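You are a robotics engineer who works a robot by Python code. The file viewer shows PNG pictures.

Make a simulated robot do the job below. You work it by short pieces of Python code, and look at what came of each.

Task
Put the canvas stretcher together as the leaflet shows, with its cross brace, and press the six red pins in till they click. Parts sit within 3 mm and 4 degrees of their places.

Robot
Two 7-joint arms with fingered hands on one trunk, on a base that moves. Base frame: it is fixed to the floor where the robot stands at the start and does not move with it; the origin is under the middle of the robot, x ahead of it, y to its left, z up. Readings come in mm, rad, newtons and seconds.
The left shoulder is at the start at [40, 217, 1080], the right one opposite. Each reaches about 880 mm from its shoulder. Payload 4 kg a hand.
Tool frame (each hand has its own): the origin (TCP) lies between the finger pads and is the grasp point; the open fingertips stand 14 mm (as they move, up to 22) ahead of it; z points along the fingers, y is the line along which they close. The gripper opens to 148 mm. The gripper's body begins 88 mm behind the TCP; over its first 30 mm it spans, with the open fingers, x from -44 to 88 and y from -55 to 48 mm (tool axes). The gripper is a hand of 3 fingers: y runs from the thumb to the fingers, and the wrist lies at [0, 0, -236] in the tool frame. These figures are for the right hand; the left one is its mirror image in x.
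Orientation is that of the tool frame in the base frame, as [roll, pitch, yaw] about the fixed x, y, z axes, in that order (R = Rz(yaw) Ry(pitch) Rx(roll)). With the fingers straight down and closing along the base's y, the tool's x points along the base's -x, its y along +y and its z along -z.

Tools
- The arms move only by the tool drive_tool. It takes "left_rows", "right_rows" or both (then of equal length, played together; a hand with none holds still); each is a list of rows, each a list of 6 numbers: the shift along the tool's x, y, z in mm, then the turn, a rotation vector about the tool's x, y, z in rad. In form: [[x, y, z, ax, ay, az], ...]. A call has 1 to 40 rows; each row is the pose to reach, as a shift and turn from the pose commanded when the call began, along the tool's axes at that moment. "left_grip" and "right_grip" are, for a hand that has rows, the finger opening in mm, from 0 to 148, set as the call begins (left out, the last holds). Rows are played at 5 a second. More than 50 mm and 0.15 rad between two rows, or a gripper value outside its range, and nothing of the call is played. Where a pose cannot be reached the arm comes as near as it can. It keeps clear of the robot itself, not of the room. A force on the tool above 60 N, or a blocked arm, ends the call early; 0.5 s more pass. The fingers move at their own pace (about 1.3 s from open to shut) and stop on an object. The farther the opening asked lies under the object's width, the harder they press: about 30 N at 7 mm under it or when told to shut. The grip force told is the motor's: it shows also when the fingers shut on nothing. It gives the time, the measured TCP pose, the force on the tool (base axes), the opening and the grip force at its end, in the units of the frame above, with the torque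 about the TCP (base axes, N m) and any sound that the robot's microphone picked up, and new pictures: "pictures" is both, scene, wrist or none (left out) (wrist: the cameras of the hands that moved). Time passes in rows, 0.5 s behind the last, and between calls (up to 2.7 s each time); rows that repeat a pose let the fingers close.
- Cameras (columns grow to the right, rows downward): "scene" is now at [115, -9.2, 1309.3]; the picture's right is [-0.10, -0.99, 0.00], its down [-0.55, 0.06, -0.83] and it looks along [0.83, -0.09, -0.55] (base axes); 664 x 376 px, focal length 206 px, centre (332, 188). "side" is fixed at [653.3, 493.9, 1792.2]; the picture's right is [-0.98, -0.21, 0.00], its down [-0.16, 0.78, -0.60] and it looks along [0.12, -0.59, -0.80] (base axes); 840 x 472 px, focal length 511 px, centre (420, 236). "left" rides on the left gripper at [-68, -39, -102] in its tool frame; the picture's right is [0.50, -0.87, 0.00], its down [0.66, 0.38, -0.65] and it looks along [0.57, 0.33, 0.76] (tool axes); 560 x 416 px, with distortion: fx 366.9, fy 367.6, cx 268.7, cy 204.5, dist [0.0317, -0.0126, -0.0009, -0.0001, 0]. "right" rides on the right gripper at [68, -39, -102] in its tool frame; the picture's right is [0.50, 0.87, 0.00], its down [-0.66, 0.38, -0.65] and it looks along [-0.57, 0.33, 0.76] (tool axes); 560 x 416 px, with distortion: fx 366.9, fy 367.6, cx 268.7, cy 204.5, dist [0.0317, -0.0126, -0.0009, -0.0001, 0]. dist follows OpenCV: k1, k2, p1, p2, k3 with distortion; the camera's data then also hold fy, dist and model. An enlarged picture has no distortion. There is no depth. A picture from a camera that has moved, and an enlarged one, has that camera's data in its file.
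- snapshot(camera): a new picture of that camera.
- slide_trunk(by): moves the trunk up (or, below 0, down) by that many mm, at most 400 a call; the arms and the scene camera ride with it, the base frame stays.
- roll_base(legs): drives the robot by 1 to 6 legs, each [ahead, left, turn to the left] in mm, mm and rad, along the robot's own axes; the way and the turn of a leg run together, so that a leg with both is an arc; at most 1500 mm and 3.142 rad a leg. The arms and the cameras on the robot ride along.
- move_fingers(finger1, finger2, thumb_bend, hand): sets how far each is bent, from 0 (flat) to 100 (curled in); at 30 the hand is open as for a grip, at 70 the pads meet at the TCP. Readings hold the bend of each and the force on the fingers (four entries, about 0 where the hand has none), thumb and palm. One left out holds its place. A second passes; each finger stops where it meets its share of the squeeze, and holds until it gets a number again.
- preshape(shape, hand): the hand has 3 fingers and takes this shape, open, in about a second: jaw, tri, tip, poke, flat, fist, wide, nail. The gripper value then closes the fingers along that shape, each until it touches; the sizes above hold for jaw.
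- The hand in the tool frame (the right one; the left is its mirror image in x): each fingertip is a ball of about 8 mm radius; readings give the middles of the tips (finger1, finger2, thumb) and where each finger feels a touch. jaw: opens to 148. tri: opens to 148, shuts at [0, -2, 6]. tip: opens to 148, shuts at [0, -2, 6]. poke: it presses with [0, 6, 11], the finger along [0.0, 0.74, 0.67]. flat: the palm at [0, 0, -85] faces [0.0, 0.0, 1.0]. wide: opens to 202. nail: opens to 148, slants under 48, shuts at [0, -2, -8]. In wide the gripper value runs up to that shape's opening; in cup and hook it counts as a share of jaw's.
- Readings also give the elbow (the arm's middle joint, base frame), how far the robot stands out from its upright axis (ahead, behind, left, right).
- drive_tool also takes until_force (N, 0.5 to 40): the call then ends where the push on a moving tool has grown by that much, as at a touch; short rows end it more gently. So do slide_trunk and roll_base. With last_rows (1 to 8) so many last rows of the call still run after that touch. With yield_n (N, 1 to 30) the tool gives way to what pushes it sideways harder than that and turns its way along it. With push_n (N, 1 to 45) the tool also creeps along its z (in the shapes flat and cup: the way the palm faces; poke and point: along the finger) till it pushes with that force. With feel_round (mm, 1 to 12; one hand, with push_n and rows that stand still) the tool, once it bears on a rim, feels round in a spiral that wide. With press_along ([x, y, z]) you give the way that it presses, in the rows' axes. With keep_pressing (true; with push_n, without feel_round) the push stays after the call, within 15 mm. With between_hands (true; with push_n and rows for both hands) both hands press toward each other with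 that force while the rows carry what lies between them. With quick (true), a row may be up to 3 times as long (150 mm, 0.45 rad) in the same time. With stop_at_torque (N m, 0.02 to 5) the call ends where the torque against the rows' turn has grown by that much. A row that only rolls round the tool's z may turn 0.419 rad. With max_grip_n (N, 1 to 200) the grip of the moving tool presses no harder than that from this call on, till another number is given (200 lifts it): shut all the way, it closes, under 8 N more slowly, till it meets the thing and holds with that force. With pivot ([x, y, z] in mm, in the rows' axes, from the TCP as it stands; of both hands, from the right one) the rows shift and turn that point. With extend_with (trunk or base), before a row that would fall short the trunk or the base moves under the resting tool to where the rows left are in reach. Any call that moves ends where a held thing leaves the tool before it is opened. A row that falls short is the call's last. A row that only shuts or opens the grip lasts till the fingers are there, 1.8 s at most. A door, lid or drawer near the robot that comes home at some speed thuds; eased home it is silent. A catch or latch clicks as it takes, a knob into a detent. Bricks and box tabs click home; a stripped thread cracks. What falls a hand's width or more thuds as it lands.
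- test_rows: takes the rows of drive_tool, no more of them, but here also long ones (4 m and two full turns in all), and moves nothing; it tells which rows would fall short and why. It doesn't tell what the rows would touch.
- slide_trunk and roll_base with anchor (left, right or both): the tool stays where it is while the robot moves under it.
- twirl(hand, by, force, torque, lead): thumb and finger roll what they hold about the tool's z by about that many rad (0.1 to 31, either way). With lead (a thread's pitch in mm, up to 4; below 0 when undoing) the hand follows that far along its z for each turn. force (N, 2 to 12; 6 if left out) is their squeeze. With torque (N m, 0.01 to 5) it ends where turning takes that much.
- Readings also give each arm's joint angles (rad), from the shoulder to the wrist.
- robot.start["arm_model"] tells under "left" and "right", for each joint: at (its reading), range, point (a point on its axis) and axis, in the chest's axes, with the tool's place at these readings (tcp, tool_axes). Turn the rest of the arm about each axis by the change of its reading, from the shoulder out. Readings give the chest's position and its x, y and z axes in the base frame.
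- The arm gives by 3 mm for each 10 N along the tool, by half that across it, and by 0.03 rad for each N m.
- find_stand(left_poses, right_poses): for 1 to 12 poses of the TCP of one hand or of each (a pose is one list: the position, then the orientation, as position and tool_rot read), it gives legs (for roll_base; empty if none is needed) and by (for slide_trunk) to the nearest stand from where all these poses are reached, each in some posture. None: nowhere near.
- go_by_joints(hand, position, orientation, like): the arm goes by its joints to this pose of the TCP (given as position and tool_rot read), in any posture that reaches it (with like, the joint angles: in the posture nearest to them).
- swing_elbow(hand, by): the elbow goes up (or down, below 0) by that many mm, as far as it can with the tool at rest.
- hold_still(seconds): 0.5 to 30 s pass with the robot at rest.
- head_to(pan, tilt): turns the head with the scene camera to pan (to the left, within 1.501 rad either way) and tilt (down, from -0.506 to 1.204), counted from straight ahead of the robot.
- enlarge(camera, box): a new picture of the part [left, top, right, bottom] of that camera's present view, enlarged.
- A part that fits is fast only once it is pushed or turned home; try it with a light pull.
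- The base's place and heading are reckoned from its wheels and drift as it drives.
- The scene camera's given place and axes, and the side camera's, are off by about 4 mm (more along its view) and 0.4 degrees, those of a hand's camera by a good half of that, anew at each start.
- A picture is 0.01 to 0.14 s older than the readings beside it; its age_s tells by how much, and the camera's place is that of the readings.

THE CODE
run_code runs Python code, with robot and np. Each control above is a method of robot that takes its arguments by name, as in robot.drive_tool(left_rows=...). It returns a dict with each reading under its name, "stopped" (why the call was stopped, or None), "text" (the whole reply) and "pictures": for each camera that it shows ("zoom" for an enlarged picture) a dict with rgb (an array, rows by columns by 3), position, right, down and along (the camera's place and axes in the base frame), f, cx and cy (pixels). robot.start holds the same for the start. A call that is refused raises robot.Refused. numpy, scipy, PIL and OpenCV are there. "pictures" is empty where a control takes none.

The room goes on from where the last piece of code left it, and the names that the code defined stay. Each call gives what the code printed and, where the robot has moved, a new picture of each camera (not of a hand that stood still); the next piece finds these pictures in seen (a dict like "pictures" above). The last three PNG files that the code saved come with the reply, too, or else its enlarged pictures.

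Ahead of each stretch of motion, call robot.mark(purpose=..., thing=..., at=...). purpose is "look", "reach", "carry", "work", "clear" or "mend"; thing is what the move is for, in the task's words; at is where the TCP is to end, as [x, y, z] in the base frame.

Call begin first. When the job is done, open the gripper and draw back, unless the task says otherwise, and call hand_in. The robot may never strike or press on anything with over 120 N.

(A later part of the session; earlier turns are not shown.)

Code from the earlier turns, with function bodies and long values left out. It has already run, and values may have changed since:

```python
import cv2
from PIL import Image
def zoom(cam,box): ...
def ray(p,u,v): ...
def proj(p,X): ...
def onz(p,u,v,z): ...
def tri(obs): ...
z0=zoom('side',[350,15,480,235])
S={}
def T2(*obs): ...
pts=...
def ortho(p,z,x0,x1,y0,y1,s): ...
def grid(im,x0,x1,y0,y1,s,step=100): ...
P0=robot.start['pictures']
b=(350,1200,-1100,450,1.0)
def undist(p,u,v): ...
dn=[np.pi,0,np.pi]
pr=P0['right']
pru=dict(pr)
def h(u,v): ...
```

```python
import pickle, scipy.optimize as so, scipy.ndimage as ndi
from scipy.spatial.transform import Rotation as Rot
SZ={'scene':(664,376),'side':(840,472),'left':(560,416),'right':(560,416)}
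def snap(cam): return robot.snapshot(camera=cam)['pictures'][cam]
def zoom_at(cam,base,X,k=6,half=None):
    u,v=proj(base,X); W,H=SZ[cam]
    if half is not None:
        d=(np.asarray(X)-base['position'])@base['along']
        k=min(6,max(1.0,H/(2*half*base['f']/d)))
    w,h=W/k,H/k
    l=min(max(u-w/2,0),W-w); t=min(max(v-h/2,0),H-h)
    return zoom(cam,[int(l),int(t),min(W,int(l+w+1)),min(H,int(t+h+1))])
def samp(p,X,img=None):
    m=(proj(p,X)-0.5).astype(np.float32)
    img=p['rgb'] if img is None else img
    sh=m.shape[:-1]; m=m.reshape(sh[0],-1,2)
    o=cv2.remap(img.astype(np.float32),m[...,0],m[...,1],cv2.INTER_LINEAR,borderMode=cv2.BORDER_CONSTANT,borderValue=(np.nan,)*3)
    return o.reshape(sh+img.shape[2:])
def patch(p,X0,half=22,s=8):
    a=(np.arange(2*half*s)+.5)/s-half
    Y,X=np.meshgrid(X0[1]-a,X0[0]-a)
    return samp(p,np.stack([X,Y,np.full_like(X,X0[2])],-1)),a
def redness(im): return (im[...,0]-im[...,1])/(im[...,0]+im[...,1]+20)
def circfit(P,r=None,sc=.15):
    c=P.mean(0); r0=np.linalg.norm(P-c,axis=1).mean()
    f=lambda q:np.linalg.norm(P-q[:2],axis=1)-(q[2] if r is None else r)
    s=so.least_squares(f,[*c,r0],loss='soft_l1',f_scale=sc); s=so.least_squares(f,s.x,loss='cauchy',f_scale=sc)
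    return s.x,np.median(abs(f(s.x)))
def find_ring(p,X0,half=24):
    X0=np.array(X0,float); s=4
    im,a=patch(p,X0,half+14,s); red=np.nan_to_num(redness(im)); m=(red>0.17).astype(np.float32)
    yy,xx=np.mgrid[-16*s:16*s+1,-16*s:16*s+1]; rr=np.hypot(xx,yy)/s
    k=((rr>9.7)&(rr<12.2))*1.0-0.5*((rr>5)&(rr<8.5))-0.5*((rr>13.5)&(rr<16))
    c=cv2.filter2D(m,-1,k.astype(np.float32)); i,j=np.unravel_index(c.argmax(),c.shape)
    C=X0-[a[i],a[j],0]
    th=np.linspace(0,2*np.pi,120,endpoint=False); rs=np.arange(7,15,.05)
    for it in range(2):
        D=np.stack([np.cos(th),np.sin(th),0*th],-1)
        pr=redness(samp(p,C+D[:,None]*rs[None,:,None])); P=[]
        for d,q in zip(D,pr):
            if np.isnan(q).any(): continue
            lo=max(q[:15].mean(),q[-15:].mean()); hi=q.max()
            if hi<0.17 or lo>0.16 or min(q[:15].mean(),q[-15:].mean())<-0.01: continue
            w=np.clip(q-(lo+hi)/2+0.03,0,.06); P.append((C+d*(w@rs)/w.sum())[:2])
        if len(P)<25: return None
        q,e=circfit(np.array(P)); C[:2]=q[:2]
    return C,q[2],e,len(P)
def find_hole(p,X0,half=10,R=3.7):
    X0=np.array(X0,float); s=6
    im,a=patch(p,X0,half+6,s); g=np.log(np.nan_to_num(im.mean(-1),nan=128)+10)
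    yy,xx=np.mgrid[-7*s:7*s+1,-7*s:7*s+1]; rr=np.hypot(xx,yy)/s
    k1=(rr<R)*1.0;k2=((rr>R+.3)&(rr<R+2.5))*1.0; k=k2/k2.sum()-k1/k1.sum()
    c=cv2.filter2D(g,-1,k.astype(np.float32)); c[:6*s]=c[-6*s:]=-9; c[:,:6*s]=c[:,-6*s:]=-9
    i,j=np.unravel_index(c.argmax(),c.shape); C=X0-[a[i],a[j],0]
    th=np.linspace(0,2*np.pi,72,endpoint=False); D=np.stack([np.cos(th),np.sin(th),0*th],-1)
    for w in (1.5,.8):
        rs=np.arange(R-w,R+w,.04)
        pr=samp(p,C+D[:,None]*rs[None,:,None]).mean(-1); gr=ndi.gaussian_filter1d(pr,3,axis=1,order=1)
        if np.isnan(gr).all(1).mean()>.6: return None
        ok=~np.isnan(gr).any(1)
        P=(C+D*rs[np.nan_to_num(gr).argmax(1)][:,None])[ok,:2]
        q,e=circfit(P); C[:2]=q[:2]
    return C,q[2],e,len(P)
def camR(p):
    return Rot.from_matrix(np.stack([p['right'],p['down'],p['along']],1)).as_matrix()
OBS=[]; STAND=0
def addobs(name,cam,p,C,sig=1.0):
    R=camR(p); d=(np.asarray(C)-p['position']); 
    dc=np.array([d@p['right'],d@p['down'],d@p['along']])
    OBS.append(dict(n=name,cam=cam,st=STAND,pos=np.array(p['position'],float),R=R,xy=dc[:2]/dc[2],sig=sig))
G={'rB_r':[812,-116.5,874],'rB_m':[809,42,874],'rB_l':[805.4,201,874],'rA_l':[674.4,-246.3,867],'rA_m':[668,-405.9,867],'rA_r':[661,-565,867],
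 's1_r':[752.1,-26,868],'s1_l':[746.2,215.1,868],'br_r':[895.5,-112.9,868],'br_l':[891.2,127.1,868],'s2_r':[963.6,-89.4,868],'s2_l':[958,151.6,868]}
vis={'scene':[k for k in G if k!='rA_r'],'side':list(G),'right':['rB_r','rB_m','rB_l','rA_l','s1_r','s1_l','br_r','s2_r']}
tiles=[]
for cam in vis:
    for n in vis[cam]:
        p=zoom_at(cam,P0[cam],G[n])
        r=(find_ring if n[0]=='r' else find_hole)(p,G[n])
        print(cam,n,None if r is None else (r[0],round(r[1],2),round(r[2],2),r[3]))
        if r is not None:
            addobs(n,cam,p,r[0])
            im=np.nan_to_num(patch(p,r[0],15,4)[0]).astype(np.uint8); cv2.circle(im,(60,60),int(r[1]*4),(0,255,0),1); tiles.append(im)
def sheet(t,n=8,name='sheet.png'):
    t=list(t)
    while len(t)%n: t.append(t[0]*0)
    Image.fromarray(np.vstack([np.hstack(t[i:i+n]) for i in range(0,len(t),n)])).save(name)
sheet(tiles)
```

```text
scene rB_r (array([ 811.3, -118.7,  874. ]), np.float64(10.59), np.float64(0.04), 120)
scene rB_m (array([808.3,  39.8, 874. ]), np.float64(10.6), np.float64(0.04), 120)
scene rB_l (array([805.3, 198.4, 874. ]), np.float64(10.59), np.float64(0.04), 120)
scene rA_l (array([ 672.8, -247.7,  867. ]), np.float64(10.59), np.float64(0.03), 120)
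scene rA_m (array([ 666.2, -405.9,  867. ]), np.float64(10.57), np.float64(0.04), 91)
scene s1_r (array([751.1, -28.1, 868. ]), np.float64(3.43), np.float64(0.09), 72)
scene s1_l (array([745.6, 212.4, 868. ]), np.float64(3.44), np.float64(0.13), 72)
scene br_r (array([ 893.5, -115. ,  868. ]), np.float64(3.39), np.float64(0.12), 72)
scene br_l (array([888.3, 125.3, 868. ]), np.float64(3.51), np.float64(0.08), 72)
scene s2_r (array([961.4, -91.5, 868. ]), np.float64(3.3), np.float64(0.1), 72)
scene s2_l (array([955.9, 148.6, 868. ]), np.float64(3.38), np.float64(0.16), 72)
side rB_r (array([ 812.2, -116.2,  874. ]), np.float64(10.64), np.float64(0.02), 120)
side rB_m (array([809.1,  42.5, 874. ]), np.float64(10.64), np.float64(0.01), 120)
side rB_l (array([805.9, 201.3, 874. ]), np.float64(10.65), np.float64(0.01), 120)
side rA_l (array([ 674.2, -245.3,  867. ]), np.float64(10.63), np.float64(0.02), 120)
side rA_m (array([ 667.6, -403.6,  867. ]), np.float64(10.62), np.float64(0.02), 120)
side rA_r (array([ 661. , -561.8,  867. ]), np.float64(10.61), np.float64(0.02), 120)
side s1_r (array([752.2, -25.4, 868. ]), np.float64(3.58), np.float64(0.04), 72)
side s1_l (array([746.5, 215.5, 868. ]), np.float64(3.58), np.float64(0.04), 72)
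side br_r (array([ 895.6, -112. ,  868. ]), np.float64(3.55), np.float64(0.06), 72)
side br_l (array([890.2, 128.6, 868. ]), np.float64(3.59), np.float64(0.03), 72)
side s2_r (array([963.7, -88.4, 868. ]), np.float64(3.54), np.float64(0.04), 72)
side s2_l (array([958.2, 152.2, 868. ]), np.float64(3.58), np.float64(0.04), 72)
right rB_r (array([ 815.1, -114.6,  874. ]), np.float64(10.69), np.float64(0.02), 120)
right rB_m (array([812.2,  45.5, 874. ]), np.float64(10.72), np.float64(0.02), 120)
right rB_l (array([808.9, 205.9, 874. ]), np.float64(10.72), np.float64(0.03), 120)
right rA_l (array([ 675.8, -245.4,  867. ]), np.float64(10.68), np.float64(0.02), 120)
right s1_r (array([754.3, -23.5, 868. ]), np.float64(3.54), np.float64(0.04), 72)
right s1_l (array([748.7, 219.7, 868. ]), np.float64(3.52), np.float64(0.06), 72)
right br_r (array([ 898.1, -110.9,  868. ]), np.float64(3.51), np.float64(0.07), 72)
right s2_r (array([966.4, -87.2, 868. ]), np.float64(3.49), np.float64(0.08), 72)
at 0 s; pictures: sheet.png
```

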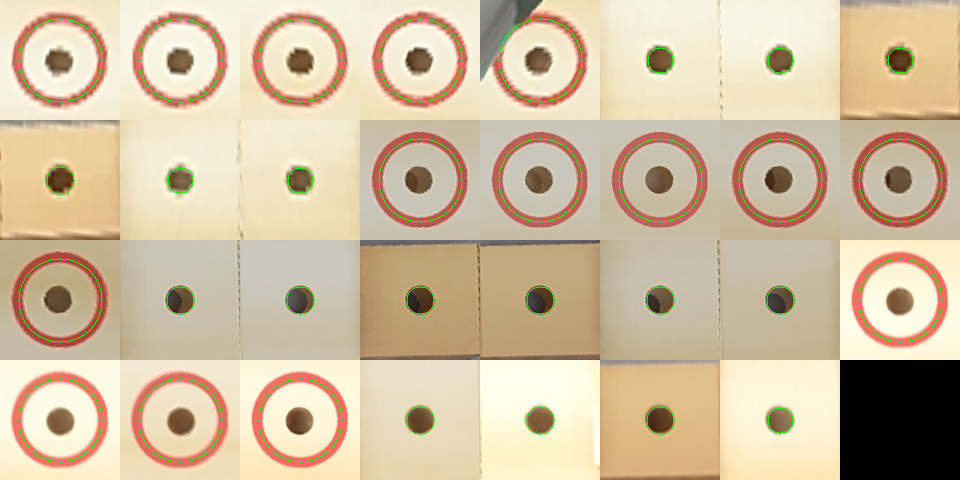

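```python
ZG={}   # point -> height group
def zg(n):
    if n in ZG: return ZG[n]
    b=n.split('_')[0]
    if b=='rA': return 'railT'
    if b=='rB': return 'railM'
    if b in('s1','s2','br'): return 'tenM'
    return n
STP={0:np.array([2.0,1.4])}
DIST=[('rB_r','rB_m','h'),('rB_m','rB_l','h'),('rA_r','rA_m','h'),('rA_m','rA_l','h'),('s1_r','s1_l','b'),('s2_r','s2_l','b'),('br_r','br_l','b')]
CAL={c:np.zeros(6) for c in SZ}; STE={0:np.zeros(3)}; PT={k:np.array(v,float) for k,v in G.items()}; ZZ={}; LEN={'h':159.,'b':241.}
PRI={'scene':([3,3,5],.006),'side':([3,3,5],.006),'left':([2,2,3],.004),'right':([2,2,3],.004)}
ZPRI={}
def Rz(a): c,s=np.cos(a),np.sin(a); return np.array([[c,-s,0],[s,c,0],[0,0,1]])
def fixcam(pos,R,cam,st,cal=None,ste=None,extra=None):
    c=(cal or CAL)[cam]
    if extra is not None: c=c+extra
    pos=pos+R@c[:3]; R=R@Rot.from_rotvec(c[3:]).as_matrix()
    if cam!='side' and st is not None:
        e=(ste or STE)[st]; o=np.array([*STP[st],0]); Q=Rz(e[2])
        pos=o+Q@(pos-o)+[e[0],e[1],0]; R=Q@R
    return pos,R
def BA(verbose=True):
    names=sorted({o['n'] for o in OBS}); zs=sorted({zg(n) for n in names}); sts=sorted({o['st'] for o in OBS if o['cam']!='side'}-{0}); cams=list(SZ)
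    vk=lambda o:(o['cam'],tuple(np.round(o['pos'],1)))
    views=sorted({vk(o) for o in OBS if o['cam']!='side'})
    x0=[];ix={}
    def add(k,v): ix[k]=slice(len(x0),len(x0)+len(v)); x0.extend(v)
    for c in cams: add(c,CAL[c]*[1,1,1,1e3,1e3,1e3])
    for s in sts: add(('s',s),STE.get(s,np.zeros(3))*[1,1,1e3])
    for n in names: add(('p',n),PT[n][:2])
    for z in zs: add(('z',z),[ZZ.get(z,[PT[n][2] for n in names if zg(n)==z][0])])
    for l in LEN: add(('l',l),[LEN[l]])
    for v in views: add(('v',v),np.zeros(6))
    groups={}
    for o in OBS: groups.setdefault((vk(o),o['st'] if o['cam']!='side' else 0),[]).append(o)
    def un(x):
        cal={c:x[ix[c]]*[1,1,1,1e-3,1e-3,1e-3] for c in cams}
        ste={0:np.zeros(3)}; ste.update({s:x[ix[('s',s)]]*[1,1,1e-3] for s in sts})
        pt={n:np.array([*x[ix[('p',n)]],x[ix[('z',zg(n))]][0]]) for n in names}
        return cal,ste,pt
    def f(x,info=False):
        cal,ste,pt=un(x); r=[]; inf=[]
        for (v,st),os_ in groups.items():
            o=os_[0]; ex=x[ix[('v',v)]]*[1,1,1,1e-3,1e-3,1e-3] if ('v',v) in ix else None
            pos,R=fixcam(o['pos'],o['R'],o['cam'],st,cal,ste,ex)
            D=(np.array([pt[q['n']] for q in os_])-pos)@R
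            e=(D[:,:2]/D[:,2:]-np.array([q['xy'] for q in os_]))*D[:,2:]
            sg=np.array([q['sig'] for q in os_])[:,None]*(0.05+D[:,2:]*{'scene':2e-4,'side':.6e-4}.get(o['cam'],1.5e-4))
            r.append((e/sg).ravel())
            if info: inf+=[(q['cam'],q['st'],q['n'],np.round(ee,2)) for q,ee,s in zip(os_,e,sg) if abs(ee/s).max()>2.5]
        if info: return inf
        for c in cams: r+=[cal[c][:3]/PRI[c][0],cal[c][3:]/PRI[c][1]]
        for s in sts: r.append(ste[s]/[30,30,.05])
        for v in views: r.append(x[ix[('v',v)]]/[.3,.3,.3,1,1,1])
        r.append([(np.linalg.norm(pt[a]-pt[b])-x[ix[('l',l)]][0])/.05 for a,b,l in DIST if a in pt and b in pt])
        r.append([(x[ix[('z',z)]][0]-m)/s for z,(m,s) in ZPRI.items() if ('z',z) in ix])
        if ('z','railM') in ix: r.append([(x[ix[('z','railM')]][0]-x[ix[('z','tenM')]][0]-6)/.5])
        return np.concatenate(r)
    s=so.least_squares(f,np.array(x0,float),loss='soft_l1',f_scale=2.5,max_nfev=25)
    cal,ste,pt=un(s.x); CAL.update(cal); STE.update(ste); PT.update(pt)
    for z in zs: ZZ[z]=s.x[ix[('z',z)]][0]
    for l in LEN: LEN[l]=s.x[ix[('l',l)]][0]
    sd=np.sqrt(np.diag(np.linalg.pinv(s.jac.T@s.jac)))
    if verbose:
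        print('cost',round(s.cost,1),'n',len(OBS),'outl',f(s.x,True))
        for c in cams: print(c,s.x[ix[c]],'+-',sd[ix[c]])
        for k in sts[-2:]: print('stand',k,s.x[ix[('s',k)]],'+-',sd[ix[('s',k)]])
        print({z:(round(float(ZZ[z]),1),round(float(sd[ix[('z',z)]][0]),1)) for z in zs},{k:round(float(v),2) for k,v in LEN.items()})
def W(p,cam,st='cur'):
    # corrected camera: world frame (st='cur') or the robot's own frame (st=None)
    q=dict(p); pos,R=fixcam(np.array(p['position'],float),camR(p),cam,STAND if st=='cur' else st)
    q['position']=pos; q['right'],q['down'],q['along']=R.T; q['raw']=p; q['cam']=cam
    return q
BA()
for n in PT: print(n,PT[n])
S['sc_pins']=zoom('scene',[225,150,336,213])
S['sd_pins']=zoom('side',[245,360,385,439])
S['r_end']=zoom('right',[130,255,224,325])
Image.fromarray(S['r_end']['rgb']).resize((1120,832),Image.LANCZOS).save('a.png')
Image.fromarray(S['sc_pins']['rgb']).resize((1328,752),Image.LANCZOS).save('b.png')
```

```text
cost 2.3 n 31 outl []
scene [-0.9 -1.1 -1.2  2.3 -0.9 -0.5] +- [1.8 1.8 2.4 1.5 2.5 1.8]
side [ 1.3  0.2 -1.2  2.5 -2.2  1.3] +- [2.6 2.1 4.  1.1 2.2 2.3]
left [-0. -0.  0.  0. -0.  0.] +- [2. 2. 3. 4. 4. 4.]
right [-0.6 -0.3  1.3 -1.1 -3.6 -0.3] +- [1.7 1.7 2.1 1.4 2.1 2.1]
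{'railM': (876.5, 2.7), 'railT': (868.6, 2.8), 'tenM': (870.0, 2.8)} {'h': 158.84, 'b': 241.13}
rB_r [ 813.5 -117.3  876.5]
rB_m [810.4  41.5 876.5]
rB_l [807.1 200.3 876.5]
rA_l [ 675.7 -247.   868.6]
rA_m [ 669.1 -405.7  868.6]
rA_r [ 662.5 -564.4  868.6]
s1_r [753.6 -26.6 870. ]
s1_l [747.8 214.5 870. ]
br_r [ 897.2 -113.6  870. ]
br_l [891.5 127.4 870. ]
s2_r [965.3 -90.1 870. ]
s2_l [959.7 151.  870. ]
at 0 s; pictures: a.png, b.png
```

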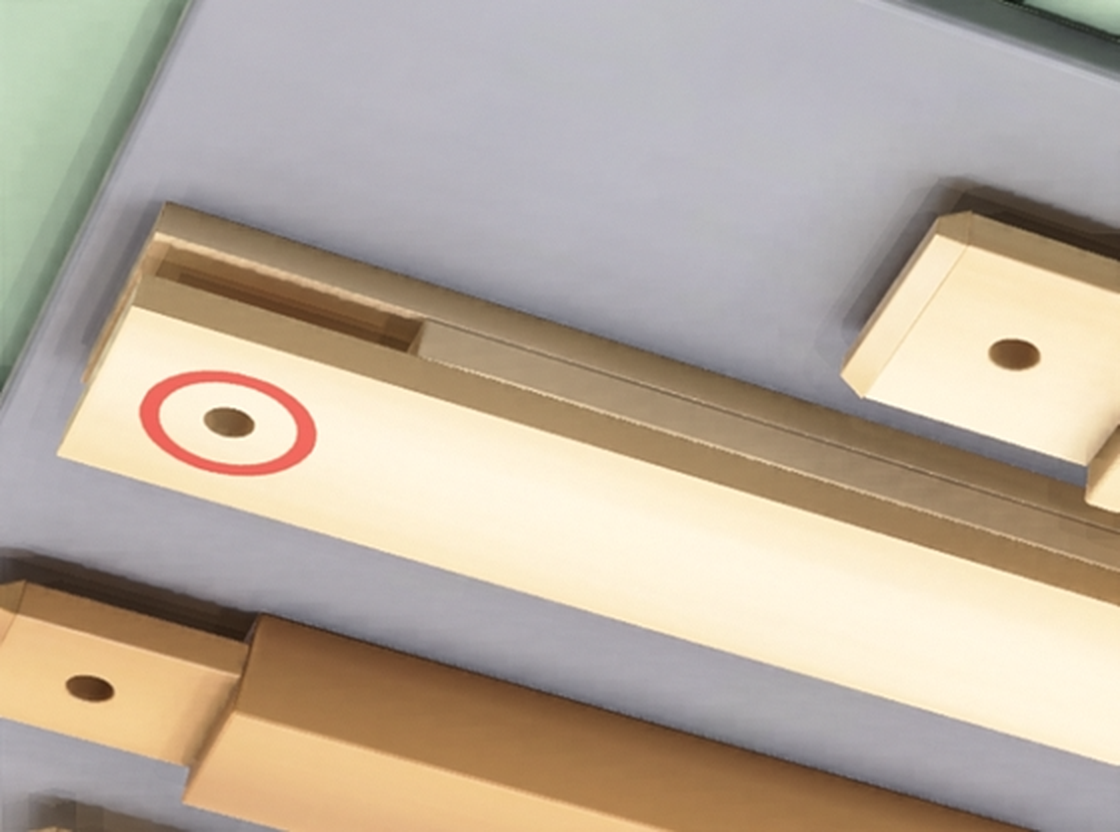

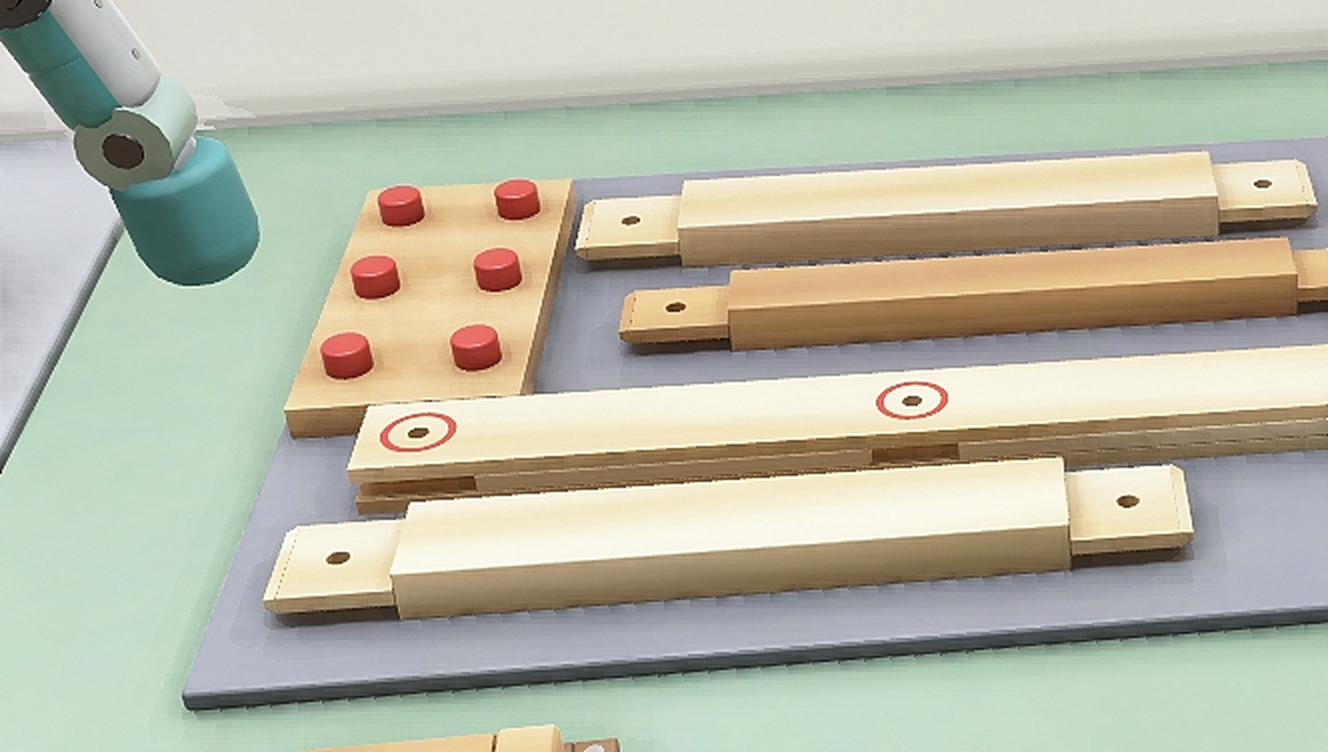

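```python
def plane(p,O,U,V,ur,vr,s=12,tick=5):
    O,U,V=map(lambda a:np.array(a,float),(O,U,V))
    us=np.arange(ur[0],ur[1],1/s)+.5/s; vs=np.arange(vr[1],vr[0],-1/s)-.5/s
    im=np.nan_to_num(samp(p,O+us[None,:,None]*U+vs[:,None,None]*V)).astype(np.uint8).copy()
    for u in range(int(np.ceil(ur[0])),int(ur[1])+1):
        x=int(round((u-ur[0])*s)); L=14 if u%tick==0 else 5
        if s>=4 or u%tick==0: cv2.line(im,(x,0),(x,L),(0,0,255),1)
        if u%(2*tick)==0: cv2.putText(im,str(u),(x+2,26),0,.4,(0,0,255),1)
    for v in range(int(np.ceil(vr[0])),int(vr[1])+1):
        y=int(round((vr[1]-v)*s)); L=14 if v%tick==0 else 5
        if s>=4 or v%tick==0: cv2.line(im,(0,y),(L,y),(0,0,255),1)
        if v%(2*tick)==0: cv2.putText(im,str(v),(16,y+4),0,.4,(0,0,255),1)
    return im
def unit(v): v=np.array(v,float); return v/np.linalg.norm(v)
ez=np.array([0,0,1.])
def save(ims,name,vert=False):
    if vert:
        w=max(i.shape[1] for i in ims); Image.fromarray(np.vstack([np.pad(i,((0,4),(0,w-i.shape[1]),(0,0))) for i in ims])).save(name)
    else:
        h_=max(i.shape[0] for i in ims); Image.fromarray(np.hstack([np.pad(i,((0,h_-i.shape[0]),(0,4),(0,0))) for i in ims])).save(name)
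def Z(cam,X,base=None,**k):
    base=base or snap(cam); b=W(base,cam)
    return W(zoom_at(cam,b,X,**k),cam)
U=unit(PT['rB_r']-PT['rB_l']); V=np.cross(ez,U)
ims=[plane(Z('side',PT['rB_l'],P0['side']),PT['rB_l'],U,V,(-25,25),(-25,25),10)]
for n,m in(('s1_l','s1_r'),('br_l','br_r')):
    u=unit(PT[m]-PT[n]); ims.append(plane(Z('side',PT[n],P0['side']),PT[n],u,np.cross(ez,u),(-25,25),(-25,25),10))
save(ims,'a.png')
ims=[plane(Z('right',PT[n],P0['right']),PT[n]-19*V,U,ez,(-30,30),(-24,6),12) for n in('rB_r','rB_m')]
u=unit(PT['s1_r']-PT['s1_l']); v=np.cross(ez,u)
ims2=[plane(Z('right',PT['s1_r'],P0['right']),PT['s1_r']-19*v,u,ez,(-30,30),(-18,12),12)]
u=unit(PT['rA_r']-PT['rA_l']); v=np.cross(ez,u)
ims2+=[plane(Z('right',PT['rA_l'],P0['right']),PT['rA_l']-19*v,u,ez,(-30,30),(-24,6),12)]
save([np.hstack(ims),np.hstack(ims2)],'b.png',True)
Image.fromarray(zoom('scene',[135,95,255,205])['rgb']).resize((1328,752),Image.LANCZOS).save('c.png')
```

```text
at 0 s; pictures: a.png, b.png, c.png
```

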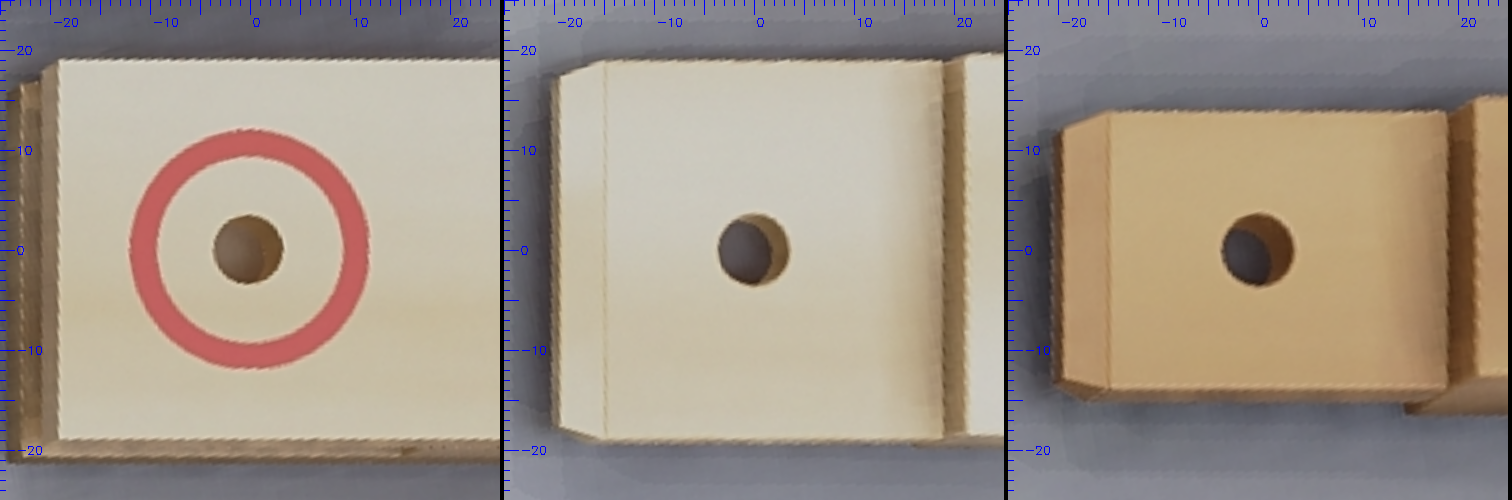

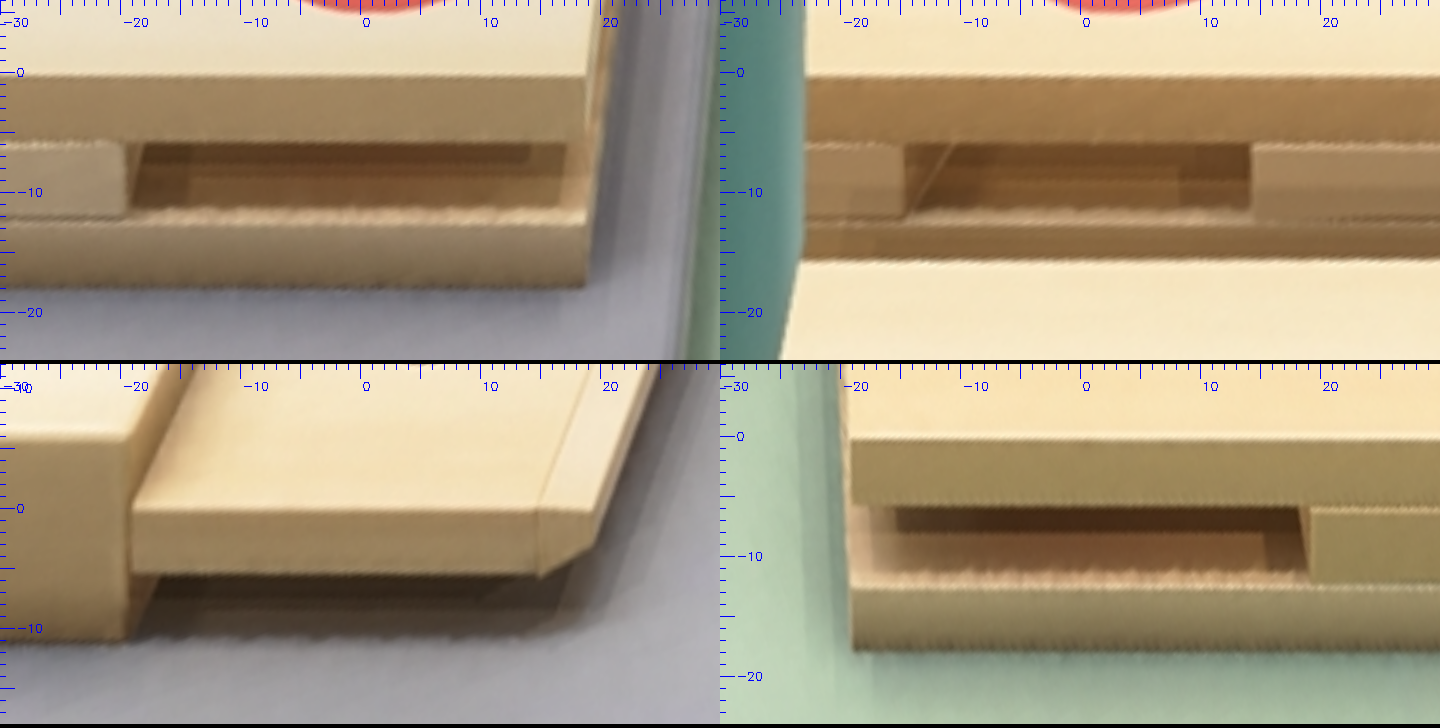

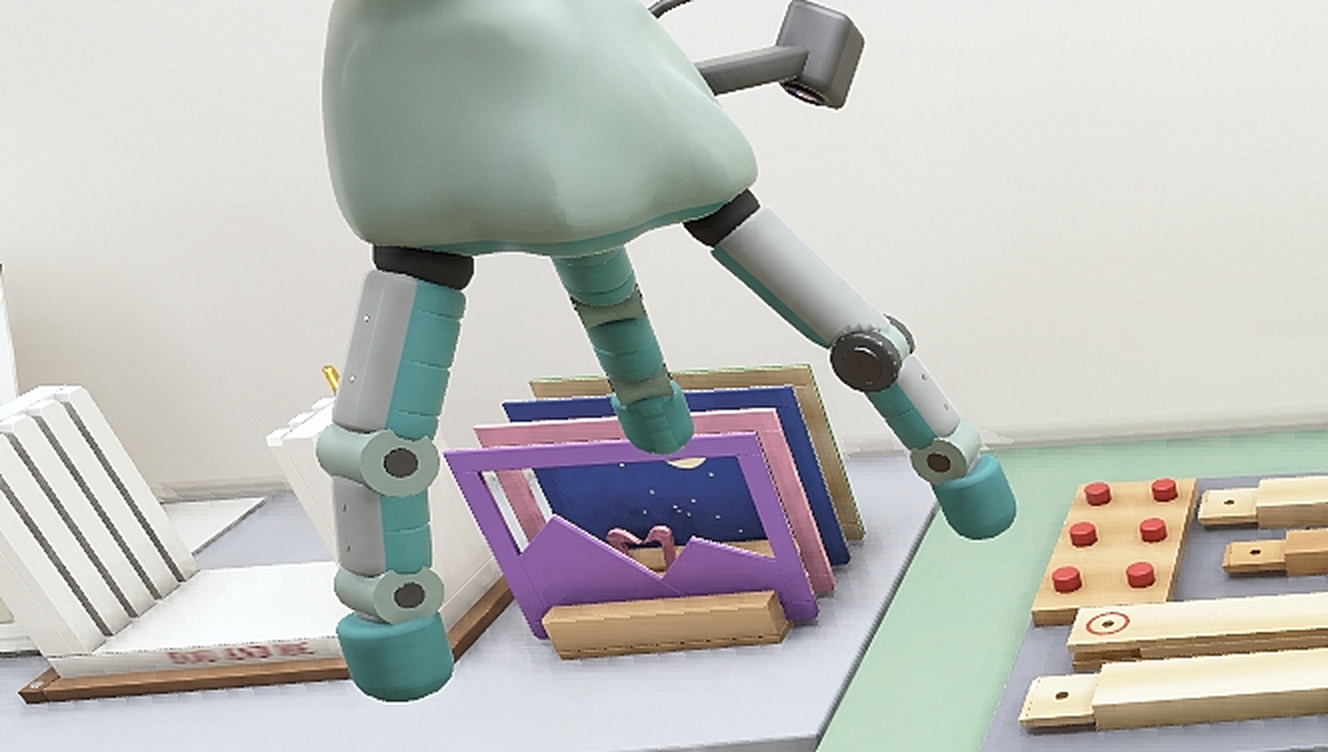

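```python
zt=ZZ['railT']-17.8
S['sd_sign']=zoom('side',[445,35,595,135]); S['sc_sign']=zoom('scene',[455,155,575,223])
sd=W(zoom('side',[340,90,620,300]),'side')
b=(470,850,-720,-100,2.4)
Image.fromarray(grid(ortho(sd,zt,*b),*b,step=50)).save('a.png')
Image.fromarray(S['sd_sign']['rgb']).save('b.png'); Image.fromarray(S['sc_sign']['rgb']).save('c.png')
print(zt)
```

```text
850.8151092194066
at 0 s; pictures: a.png, b.png, c.png
```

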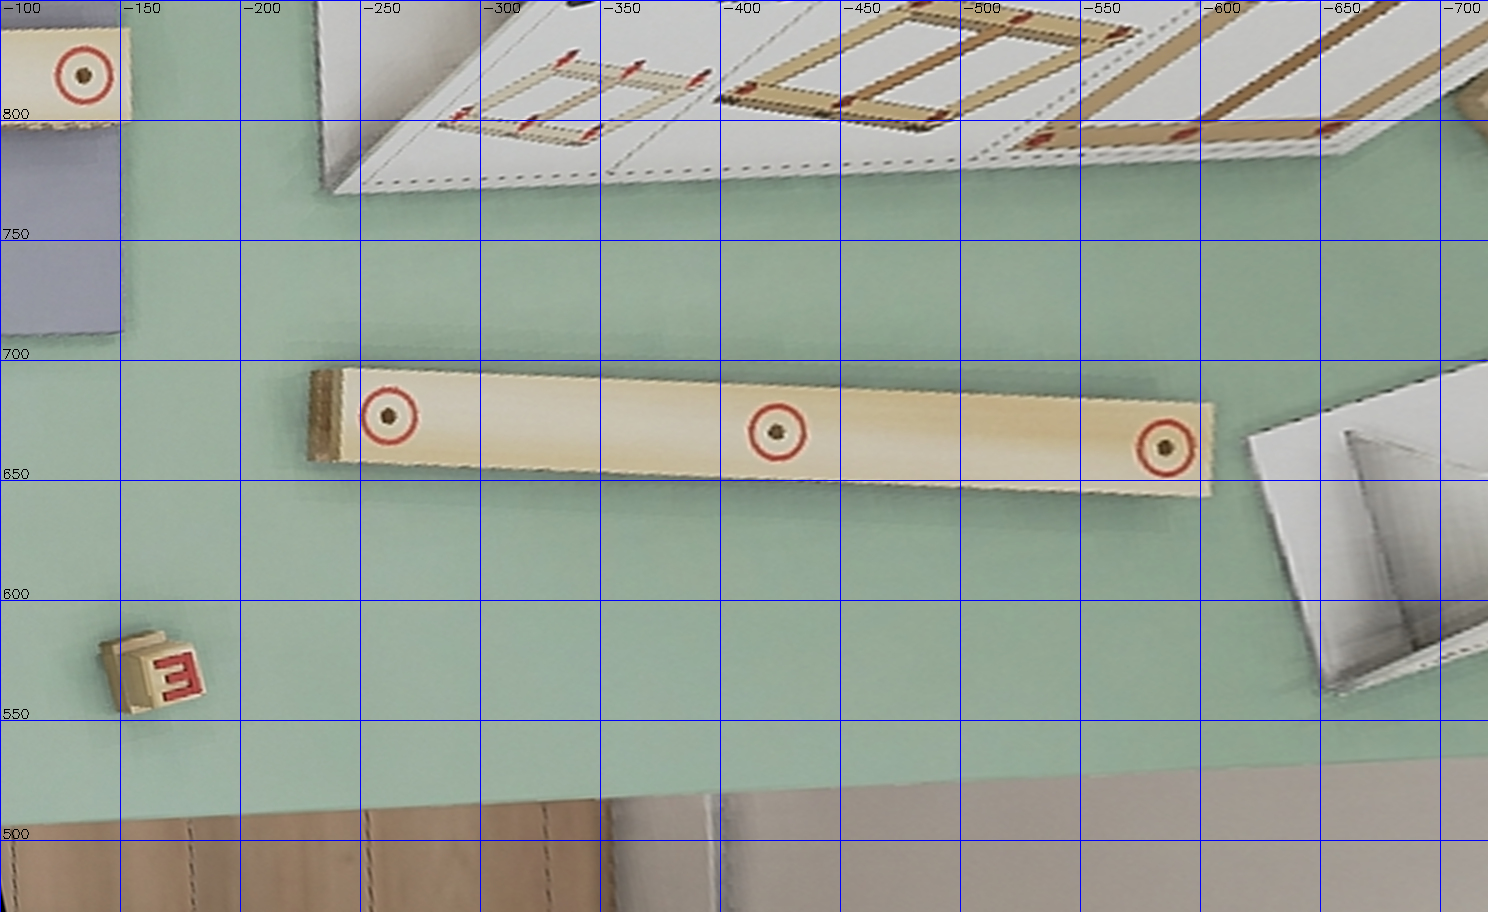

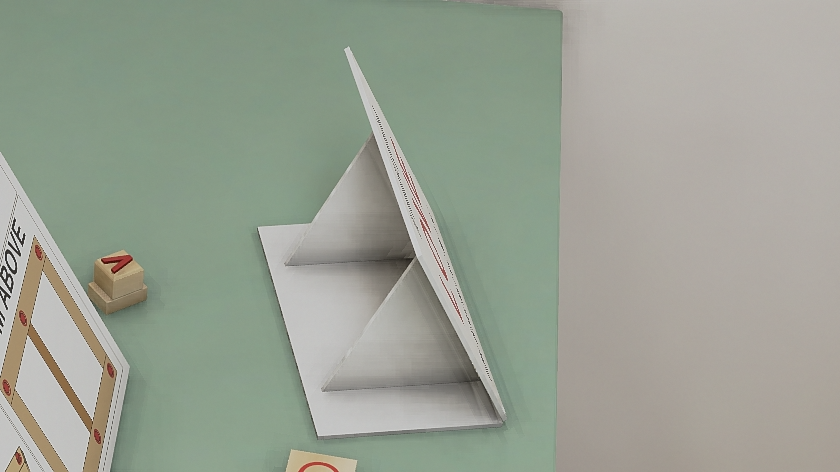

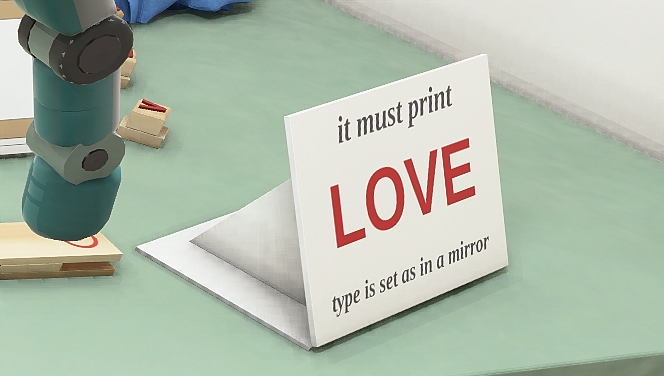

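```python
print('sign TL',tri([(W(S['sc_sign'],'scene'),286,117),(W(S['sd_sign'],'side'),400,215)]))
AM=robot.start['arm_model']
def fk(hand,q):
    m=AM[hand]; R=np.eye(3); t=np.zeros(3); pts=[];axs=[]
    for i in range(7):
        a=unit(m['axis'][i]); p=np.array(m['point'][i]); pts.append(R@p+t); axs.append(R@a)
        Q=Rot.from_rotvec(a*(q[i]-m['at'][i])).as_matrix()
        t=t+R@(p-Q@p); R=R@Q
    return R@np.array(m['tcp'])+t, R@np.array(m['tool_axes']).T, pts, axs
def Rpsi(deg,tilt=None):
    a=np.radians(deg); y=np.array([np.cos(a),np.sin(a),0]); z=-ez; R=np.stack([np.cross(y,z),y,z],1)
    return R if tilt is None else Rot.from_rotvec(tilt).as_matrix()@R
def ik(hand,stand,pos,R,q0,zc=1079):
    Q=Rz(np.radians(stand[2])); p=Q.T@(np.array(pos,float)-[stand[0],stand[1],zc])-[5,0,0]; Rr=Q.T@R
    rg=np.array(AM[hand]['range']); mid=rg.mean(1); hw=(rg[:,1]-rg[:,0])/2
    def f(q):
        t,Rq,_,_=fk(hand,q)
        return np.concatenate([t-p,200*Rot.from_matrix(Rq@Rr.T).as_rotvec(),.3*(q-q0),1.0*((q-mid)/hw)**5])
    s=so.least_squares(f,np.clip(q0,rg[:,0]+.03,rg[:,1]-.03),bounds=(rg[:,0]+.02,rg[:,1]-.02))
    r=f(s.x); el=Q@(fk(hand,s.x)[2][3]+[5,0,0])+[stand[0],stand[1],zc]
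    return s.x,np.linalg.norm(r[:6]),el
def chk(hand,stand,poses,q0=None,zc=1079):
    q=np.array(AM[hand]['at'] if q0 is None else q0)
    for pos,psi in poses:
        q,e,el=ik(hand,stand,pos,Rpsi(psi) if np.isscalar(psi) else psi,q,zc); print(hand,stand,pos,psi if np.isscalar(psi) else '','err %.1f'%e,' '.join('%.2f'%a for a in q),'elbow',el)
    return q
q=chk('right',(195,70,4),[([600,-50,1050],130),([742,94,960],181),([742,94,881],181)])
q=chk('right',(165,-460,0),[([600,-560,950],130),([570,-552,874],92),([615,-550,874],92)],q)
q=chk('left',(165,-460,0),[([680,-350,1000],140),([660,-470,874],178),([726,-465,874],182)])
q=chk('left',(240,-130,-22),[([850,0,980],180),([953,30,881],181)],q)
q=chk('left',(160,-330,3),[([600,-240,950],230),([560,-250,874],272),([610,-250,874],272)],q)
q=chk('right',(160,-330,3),[([700,-350,950],160),([722,-320,874],182)])
```

```text
sign TL (array([ 643.5, -653.4,  972.2]), [array([15.3, -9.6]), array([-5.4, 16.2])])
right (195, 70, 4) [600, -50, 1050] 130 err 0.0 2.12 0.64 -1.61 1.95 -1.75 2.06 1.58 elbow [ 529.5 -316.7 1242.1]
right (195, 70, 4) [742, 94, 960] 181 err 0.0 1.90 0.15 -1.77 1.26 -1.81 1.87 0.52 elbow [ 598.9 -145.9 1193.1]
right (195, 70, 4) [742, 94, 881] 181 err 0.0 1.75 0.17 -1.77 1.32 -1.89 1.75 0.63 elbow [ 611.5 -151.7 1141.8]
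right (165, -460, 0) [600, -560, 950] 130 err 0.0 1.91 0.51 -1.68 1.92 -1.85 1.85 1.67 elbow [ 520.7 -827.8 1189.5]
right (165, -460, 0) [570, -552, 874] 92 err 0.0 1.64 0.51 -1.56 2.07 -2.11 1.92 2.48 elbow [ 537.5 -829.4 1105.1]
right (165, -460, 0) [615, -550, 874] 92 err 0.0 1.68 0.48 -1.62 1.90 -2.07 1.86 2.35 elbow [ 541.  -819.3 1116.1]
left (165, -460, 0) [680, -350, 1000] 140 err 0.0 1.98 0.43 -1.73 1.52 -1.84 1.97 -0.27 elbow [ 523.2 -119.8 1214. ]
left (165, -460, 0) [660, -470, 874] 178 err 0.0 1.73 0.18 -1.72 1.53 -1.94 1.75 0.76 elbow [ 565.8 -208.4 1136.1]
left (165, -460, 0) [726, -465, 874] 182 err 0.0 1.73 0.10 -1.76 1.20 -1.91 1.77 0.56 elbow [ 567.9 -235.8 1132.4]
left (240, -130, -22) [850, 0, 980] 180 err 0.0 2.02 0.88 -1.87 1.51 -1.97 2.03 0.30 elbow [ 672.3  213.3 1184.5]
left (240, -130, -22) [953, 30, 881] 181 err 0.0 1.74 0.75 -1.82 0.99 -1.98 1.86 0.03 elbow [ 706.7  161.7 1122.3]
left (160, -330, 3) [600, -240, 950] 230 err 0.0 1.88 0.42 -1.64 1.84 -1.88 1.88 1.63 elbow [ 512.7   25.3 1183.6]
left (160, -330, 3) [560, -250, 874] 272 err 0.0 1.61 0.42 -1.52 2.03 -2.15 1.97 2.52 elbow [ 527.7   27.2 1096. ]
left (160, -330, 3) [610, -250, 874] 272 err 0.0 1.66 0.39 -1.60 1.83 -2.09 1.89 2.39 elbow [ 530.3   17.8 1111.8]
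right (160, -330, 3) [700, -350, 950] 160 err 0.0 1.86 0.26 -1.71 1.39 -1.89 1.90 0.89 elbow [ 561.1 -592.2 1179.4]
right (160, -330, 3) [722, -320, 874] 182 err 0.0 1.73 0.16 -1.77 1.25 -1.91 1.76 0.54 elbow [ 573.9 -555.6 1133.9]
at 0 s; pictures: none, as the robot has not moved
```

```python
from scipy.interpolate import PchipInterpolator
CUR=dict(robot.start); LOG=[]
def upd(r,show=True):
    CUR.update({k:v for k,v in r.items() if k!='pictures'}); LOG.append({k:v for k,v in r.items() if k!='pictures'})
    if show:
        ex=[l for l in r['text'].split('\n') if not l.startswith(('left_','right_','clock','trunk travel','robot x','stands out','chest','head pan'))]
        print('t',r.get('clock'),'stopped',r['stopped'],ex)
    return r
def toW(pos,R=None):
    e=STE[STAND]; o=np.array([*STP[STAND],0]); Q=Rz(e[2]); p=o+Q@(np.array(pos,float)-o)+[e[0],e[1],0]
    return p if R is None else (p,Q@R)
def fromW(pos,R=None):
    e=STE[STAND]; o=np.array([*STP[STAND],0]); Q=Rz(e[2]); p=o+Q.T@(np.array(pos,float)-[e[0],e[1],0]-o)
    return p if R is None else (p,Q.T@R)
def pose(h): return toW(CUR[h+'_position'],Rot.from_euler('xyz',CUR[h+'_tool_rot']).as_matrix())
def show(*hs):
    for h in hs or ('left','right'):
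        p,R=pose(h); print(h,p,'psi %.2f'%(np.degrees(np.arctan2(R[1,1],R[0,1]))%360),'tilt(mrad)',R[:2,2]*1e3,'F',CUR[h+'_ft_force'],'T',CUR[h+'_ft_torque'],'gap',CUR[h+'_finger_gap'],CUR[h+'_finger_force'],'\n   tips',CUR[h+'_fingertips'],'ff',CUR[h+'_finger forces'],'q',CUR[h+'_joint angles'])
def mkrows(h,wps,n=None,ang=0.12):
    # wps: (pos,R,speed mm/row) in the world; smooth path with eased ends
    p0,R0=pose(h); K=[np.zeros(6)]; T=[0]; pp,Rp=p0,R0
    for p,R,v in wps:
        R=Rp if R is None else R; p=np.array(p,float)
        K.append(np.concatenate([R0.T@(p-p0),Rot.from_matrix(R0.T@R).as_rotvec()]))
        T.append(T[-1]+max(np.linalg.norm(p-pp)/v,Rot.from_matrix(Rp.T@R).magnitude()/ang,.3)); pp,Rp=p,R
    K=np.array(K);T=np.array(T)
    f=PchipInterpolator(T,K) if len(T)>2 else (lambda t:np.outer(t/T[-1],K[1]))
    n0=n or int(np.ceil(T[-1]+1.0))
    for m in range(n0,41):
        w=np.ones(m)
        if m>=4: w[0]=w[-1]=.45
        if m>=8: w[0]=w[-1]=.35; w[1]=w[-2]=.75
        rows=f(np.cumsum(w)/w.sum()*T[-1]); d=np.diff(np.vstack([np.zeros(6),rows]),axis=0)
        if np.linalg.norm(d[:,:3],axis=1).max()<48 and np.linalg.norm(d[:,3:],axis=1).max()<.145: return rows
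    raise ValueError('too long')
def go(left=None,right=None,test=False,hold=0,**kw):
    w={h:x for h,x in(('left',left),('right',right)) if x is not None}
    rows={h:mkrows(h,x) for h,x in w.items()}; n=max(len(r) for r in rows.values())
    rows={h:mkrows(h,x,n) for h,x in w.items()}; n=max(len(r) for r in rows.values())+hold
    a={h+'_rows':np.vstack([r]+[r[-1:]]*(n-len(r))).tolist() for h,r in rows.items()}
    t=robot.test_rows(**a)
    if test: print(n,'rows',t['text']); return t
    return upd(robot.drive_tool(**a,**kw))
def drows(h,ds,rv=None):
    R=pose(h)[1]; return [[*(R.T@np.array(d,float)),*(np.zeros(3) if rv is None else R.T@np.array(rv[i],float))] for i,d in enumerate(ds)]
def base_w():
    x,y,a=CUR['robot x, y, heading']; p=toW([x,y,0]); return p[0],p[1],a+STE[STAND][2]
def roll(*goals):
    global STAND
    x,y,a=base_w(); legs=[]
    for gx,gy,gd in goals:
        th=np.radians(gd)-a; d=(Rz(a).T@[gx-x,gy-y,0])[:2]
        V=np.eye(2) if abs(th)<1e-4 else np.array([[np.sin(th),np.cos(th)-1],[1-np.cos(th),np.sin(th)]])/th
        legs.append([*np.linalg.solve(V,d),th]); x,y,a=gx,gy,a+th
    r=upd(robot.roll_base(legs=[[float(v) for v in l] for l in legs]))
    bx,by,_=CUR['robot x, y, heading']; pw=toW([bx,by,0]); e2=STE[STAND][2]
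    STAND+=1; STP[STAND]=np.array([bx,by]); STE[STAND]=np.array([pw[0]-bx,pw[1]-by,e2])
    print('base',CUR['robot x, y, heading'],'chest',CUR['chest position']); return r
def mark(p,t,at): robot.mark(purpose=p,thing=t,at=[float(round(v,1)) for v in at])
mark('reach','side bar',[742,94,881])
r=roll((195,70,4)); show()
```

```text
t 2.6 stopped None []
base [192.7, 67.3, 0.072] chest [195.6, 69.4, 1079.1]
left [ 690.6  333.4 1107.7] psi 94.27 tilt(mrad) [-3.   0.4] F [0.8, 0.2, -0.2] T [0.04, 0.0, -0.01] gap 147.8 0.1 
   tips [[-70.9, 41.3, 6.1], [71.7, 41.4, 6.5], [0.1, -81.6, 5.8]] ff [0.0, 0.0, 0.0, 0.1, 0.1, 0.0] q [2.227, 0.576, -1.836, 1.354, -1.869, 2.246, -1.614]
right [ 552.7  -59.4 1138.8] psi 94.22 tilt(mrad) [-3.3  3.4] F [-0.4, 0.0, -0.2] T [0.03, 0.0, -0.01] gap 147.7 0.1 
   tips [[71.0, 41.2, 6.6], [-70.4, 41.1, 5.5], [-0.2, -81.6, 5.7]] ff [0.0, 0.0, 0.1, 0.0, 0.0, 0.0] q [2.162, 0.623, -1.319, 1.901, -1.857, 2.489, 2.066]
at 3 s; pictures: scene, right, left, side
```

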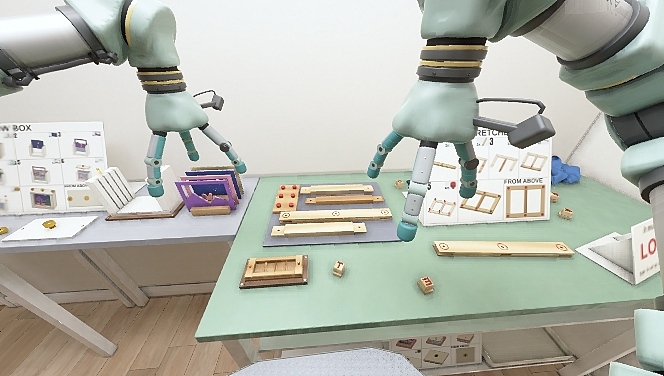

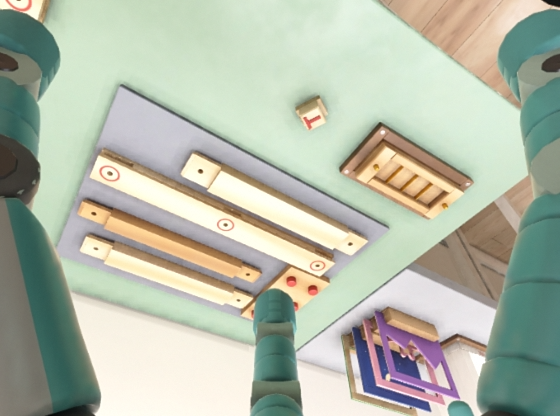

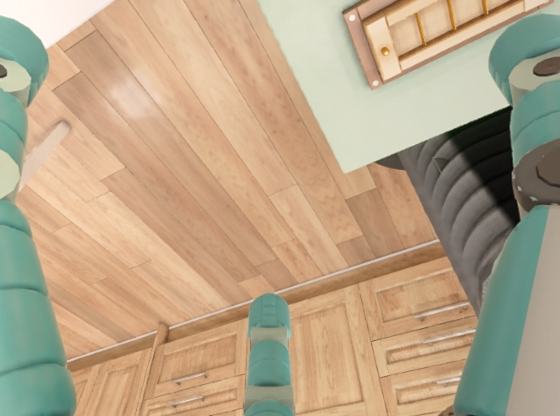

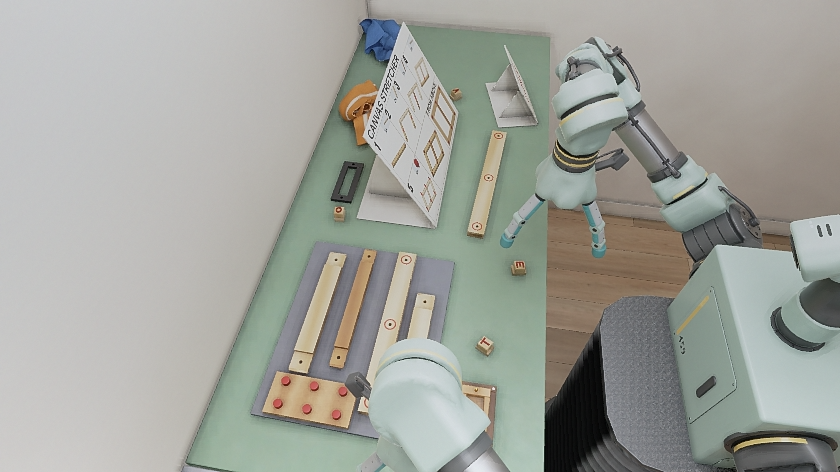

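```python
def isring(n): return n[0]=='r'
def look(cam,names,add=True,half=None,tiles=None,quiet=False,maxd=14):
    base=snap(cam); b=W(base,cam); out={}
    for n in names:
        X=PT[n]; u,v=proj(b,X); Wd,H=SZ[cam]
        if not(4<u<Wd-4 and 4<v<H-4) or (X-b['position'])@b['along']<20: continue
        p=W(zoom_at(cam,b,X,half=half or 26),cam)
        r=find_ring(p,X,half=14) if isring(n) else find_hole(p,X,R=3.55)
        ok=r is not None and np.linalg.norm(r[0]-X)<maxd and ((abs(r[1]-10.66)<.3 and r[2]<.1 and r[3]>45) if isring(n) else (abs(r[1]-3.53)<.22 and r[2]<.16 and r[3]>60))
        if not quiet: print(cam,n,'ok' if ok else 'BAD',None if r is None else (r[0]-X,round(float(r[1]),2),round(float(r[2]),2),r[3]))
        if ok:
            out[n]=r[0]
            if add:
                d=camR(p).T@(r[0]-p['position']); raw=p['raw']
                OBS.append(dict(n=n,cam=cam,st=STAND,pos=np.array(raw['position'],float),R=camR(raw),xy=d[:2]/d[2],sig=1.0 if isring(n) and r[3]>80 else 1.6))
        if tiles is not None and r is not None:
            im=np.nan_to_num(patch(p,r[0],15,4)[0]).astype(np.uint8); cv2.circle(im,(60,60),int(r[1]*4),(0,255,0) if ok else (0,0,255),1); tiles.append(im)
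    return out
tl=[]
look('scene',list(G),tiles=tl); look('right',list(G),tiles=tl); BA(); sheet(tl)
```

```text
scene rB_r ok (array([2.6, 1.8, 0. ]), 10.64, 0.03, 120)
scene rB_m ok (array([2.1, 1.9, 0. ]), 10.64, 0.02, 120)
scene rB_l ok (array([1.9, 1.9, 0. ]), 10.64, 0.02, 120)
scene rA_l ok (array([2.7, 1.6, 0. ]), 10.64, 0.02, 120)
scene rA_m ok (array([3. , 1.7, 0. ]), 10.64, 0.02, 120)
scene rA_r ok (array([3.4, 1.7, 0. ]), 10.64, 0.02, 120)
scene s1_r ok (array([2.3, 1.7, 0. ]), 3.52, 0.07, 72)
scene s1_l ok (array([1.8, 1.8, 0. ]), 3.5, 0.07, 72)
scene br_r ok (array([2.4, 2. , 0. ]), 3.46, 0.08, 72)
scene br_l ok (array([1.9, 2.1, 0. ]), 3.5, 0.09, 72)
scene s2_r ok (array([2.4, 2.1, 0. ]), 3.52, 0.1, 72)
scene s2_l ok (array([1.8, 2.1, 0. ]), 3.5, 0.13, 72)
right rB_r ok (array([3., 2., 0.]), 10.64, 0.01, 120)
right rB_m ok (array([2.7, 1.9, 0. ]), 10.65, 0.01, 120)
right rB_l ok (array([2.6, 2.3, 0. ]), 10.67, 0.01, 120)
right s1_r ok (array([2.9, 1.8, 0. ]), 3.55, 0.01, 72)
right s1_l ok (array([2.5, 2.1, 0. ]), 3.54, 0.04, 72)
right br_r ok (array([2.8, 2.2, 0. ]), 3.53, 0.02, 72)
right br_l ok (array([2.7, 2.3, 0. ]), 3.53, 0.05, 72)
right s2_r ok (array([2.7, 2.4, 0. ]), 3.53, 0.02, 72)
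right s2_l ok (array([2.7, 2.5, 0. ]), 3.57, 0.05, 72)
cost 3.4 n 52 outl []
scene [-0.7 -1.1 -0.9  2.5 -1.  -0.6] +- [1.7 1.7 2.4 1.2 2.3 1.6]
side [ 1.3  0.2 -1.3  2.5 -2.5  1.3] +- [2.6 2.  4.  1.  2.  2.3]
left [-0.  0.  0. -0.  0.  0.] +- [2. 2. 3. 4. 4. 4.]
right [-0.5 -0.3  1.3 -0.7 -4.3 -0.7] +- [1.7 1.7 2.1 1.1 2.  2.1]
stand 1 [-2.3 -0.4 -2.1] +- [1.1 1.  1.2]
{'railM': (876.2, 2.7), 'railT': (868.3, 2.7), 'tenM': (869.7, 2.7)} {'h': 158.91, 'b': 241.25}
at 3 s; pictures: sheet.png
```

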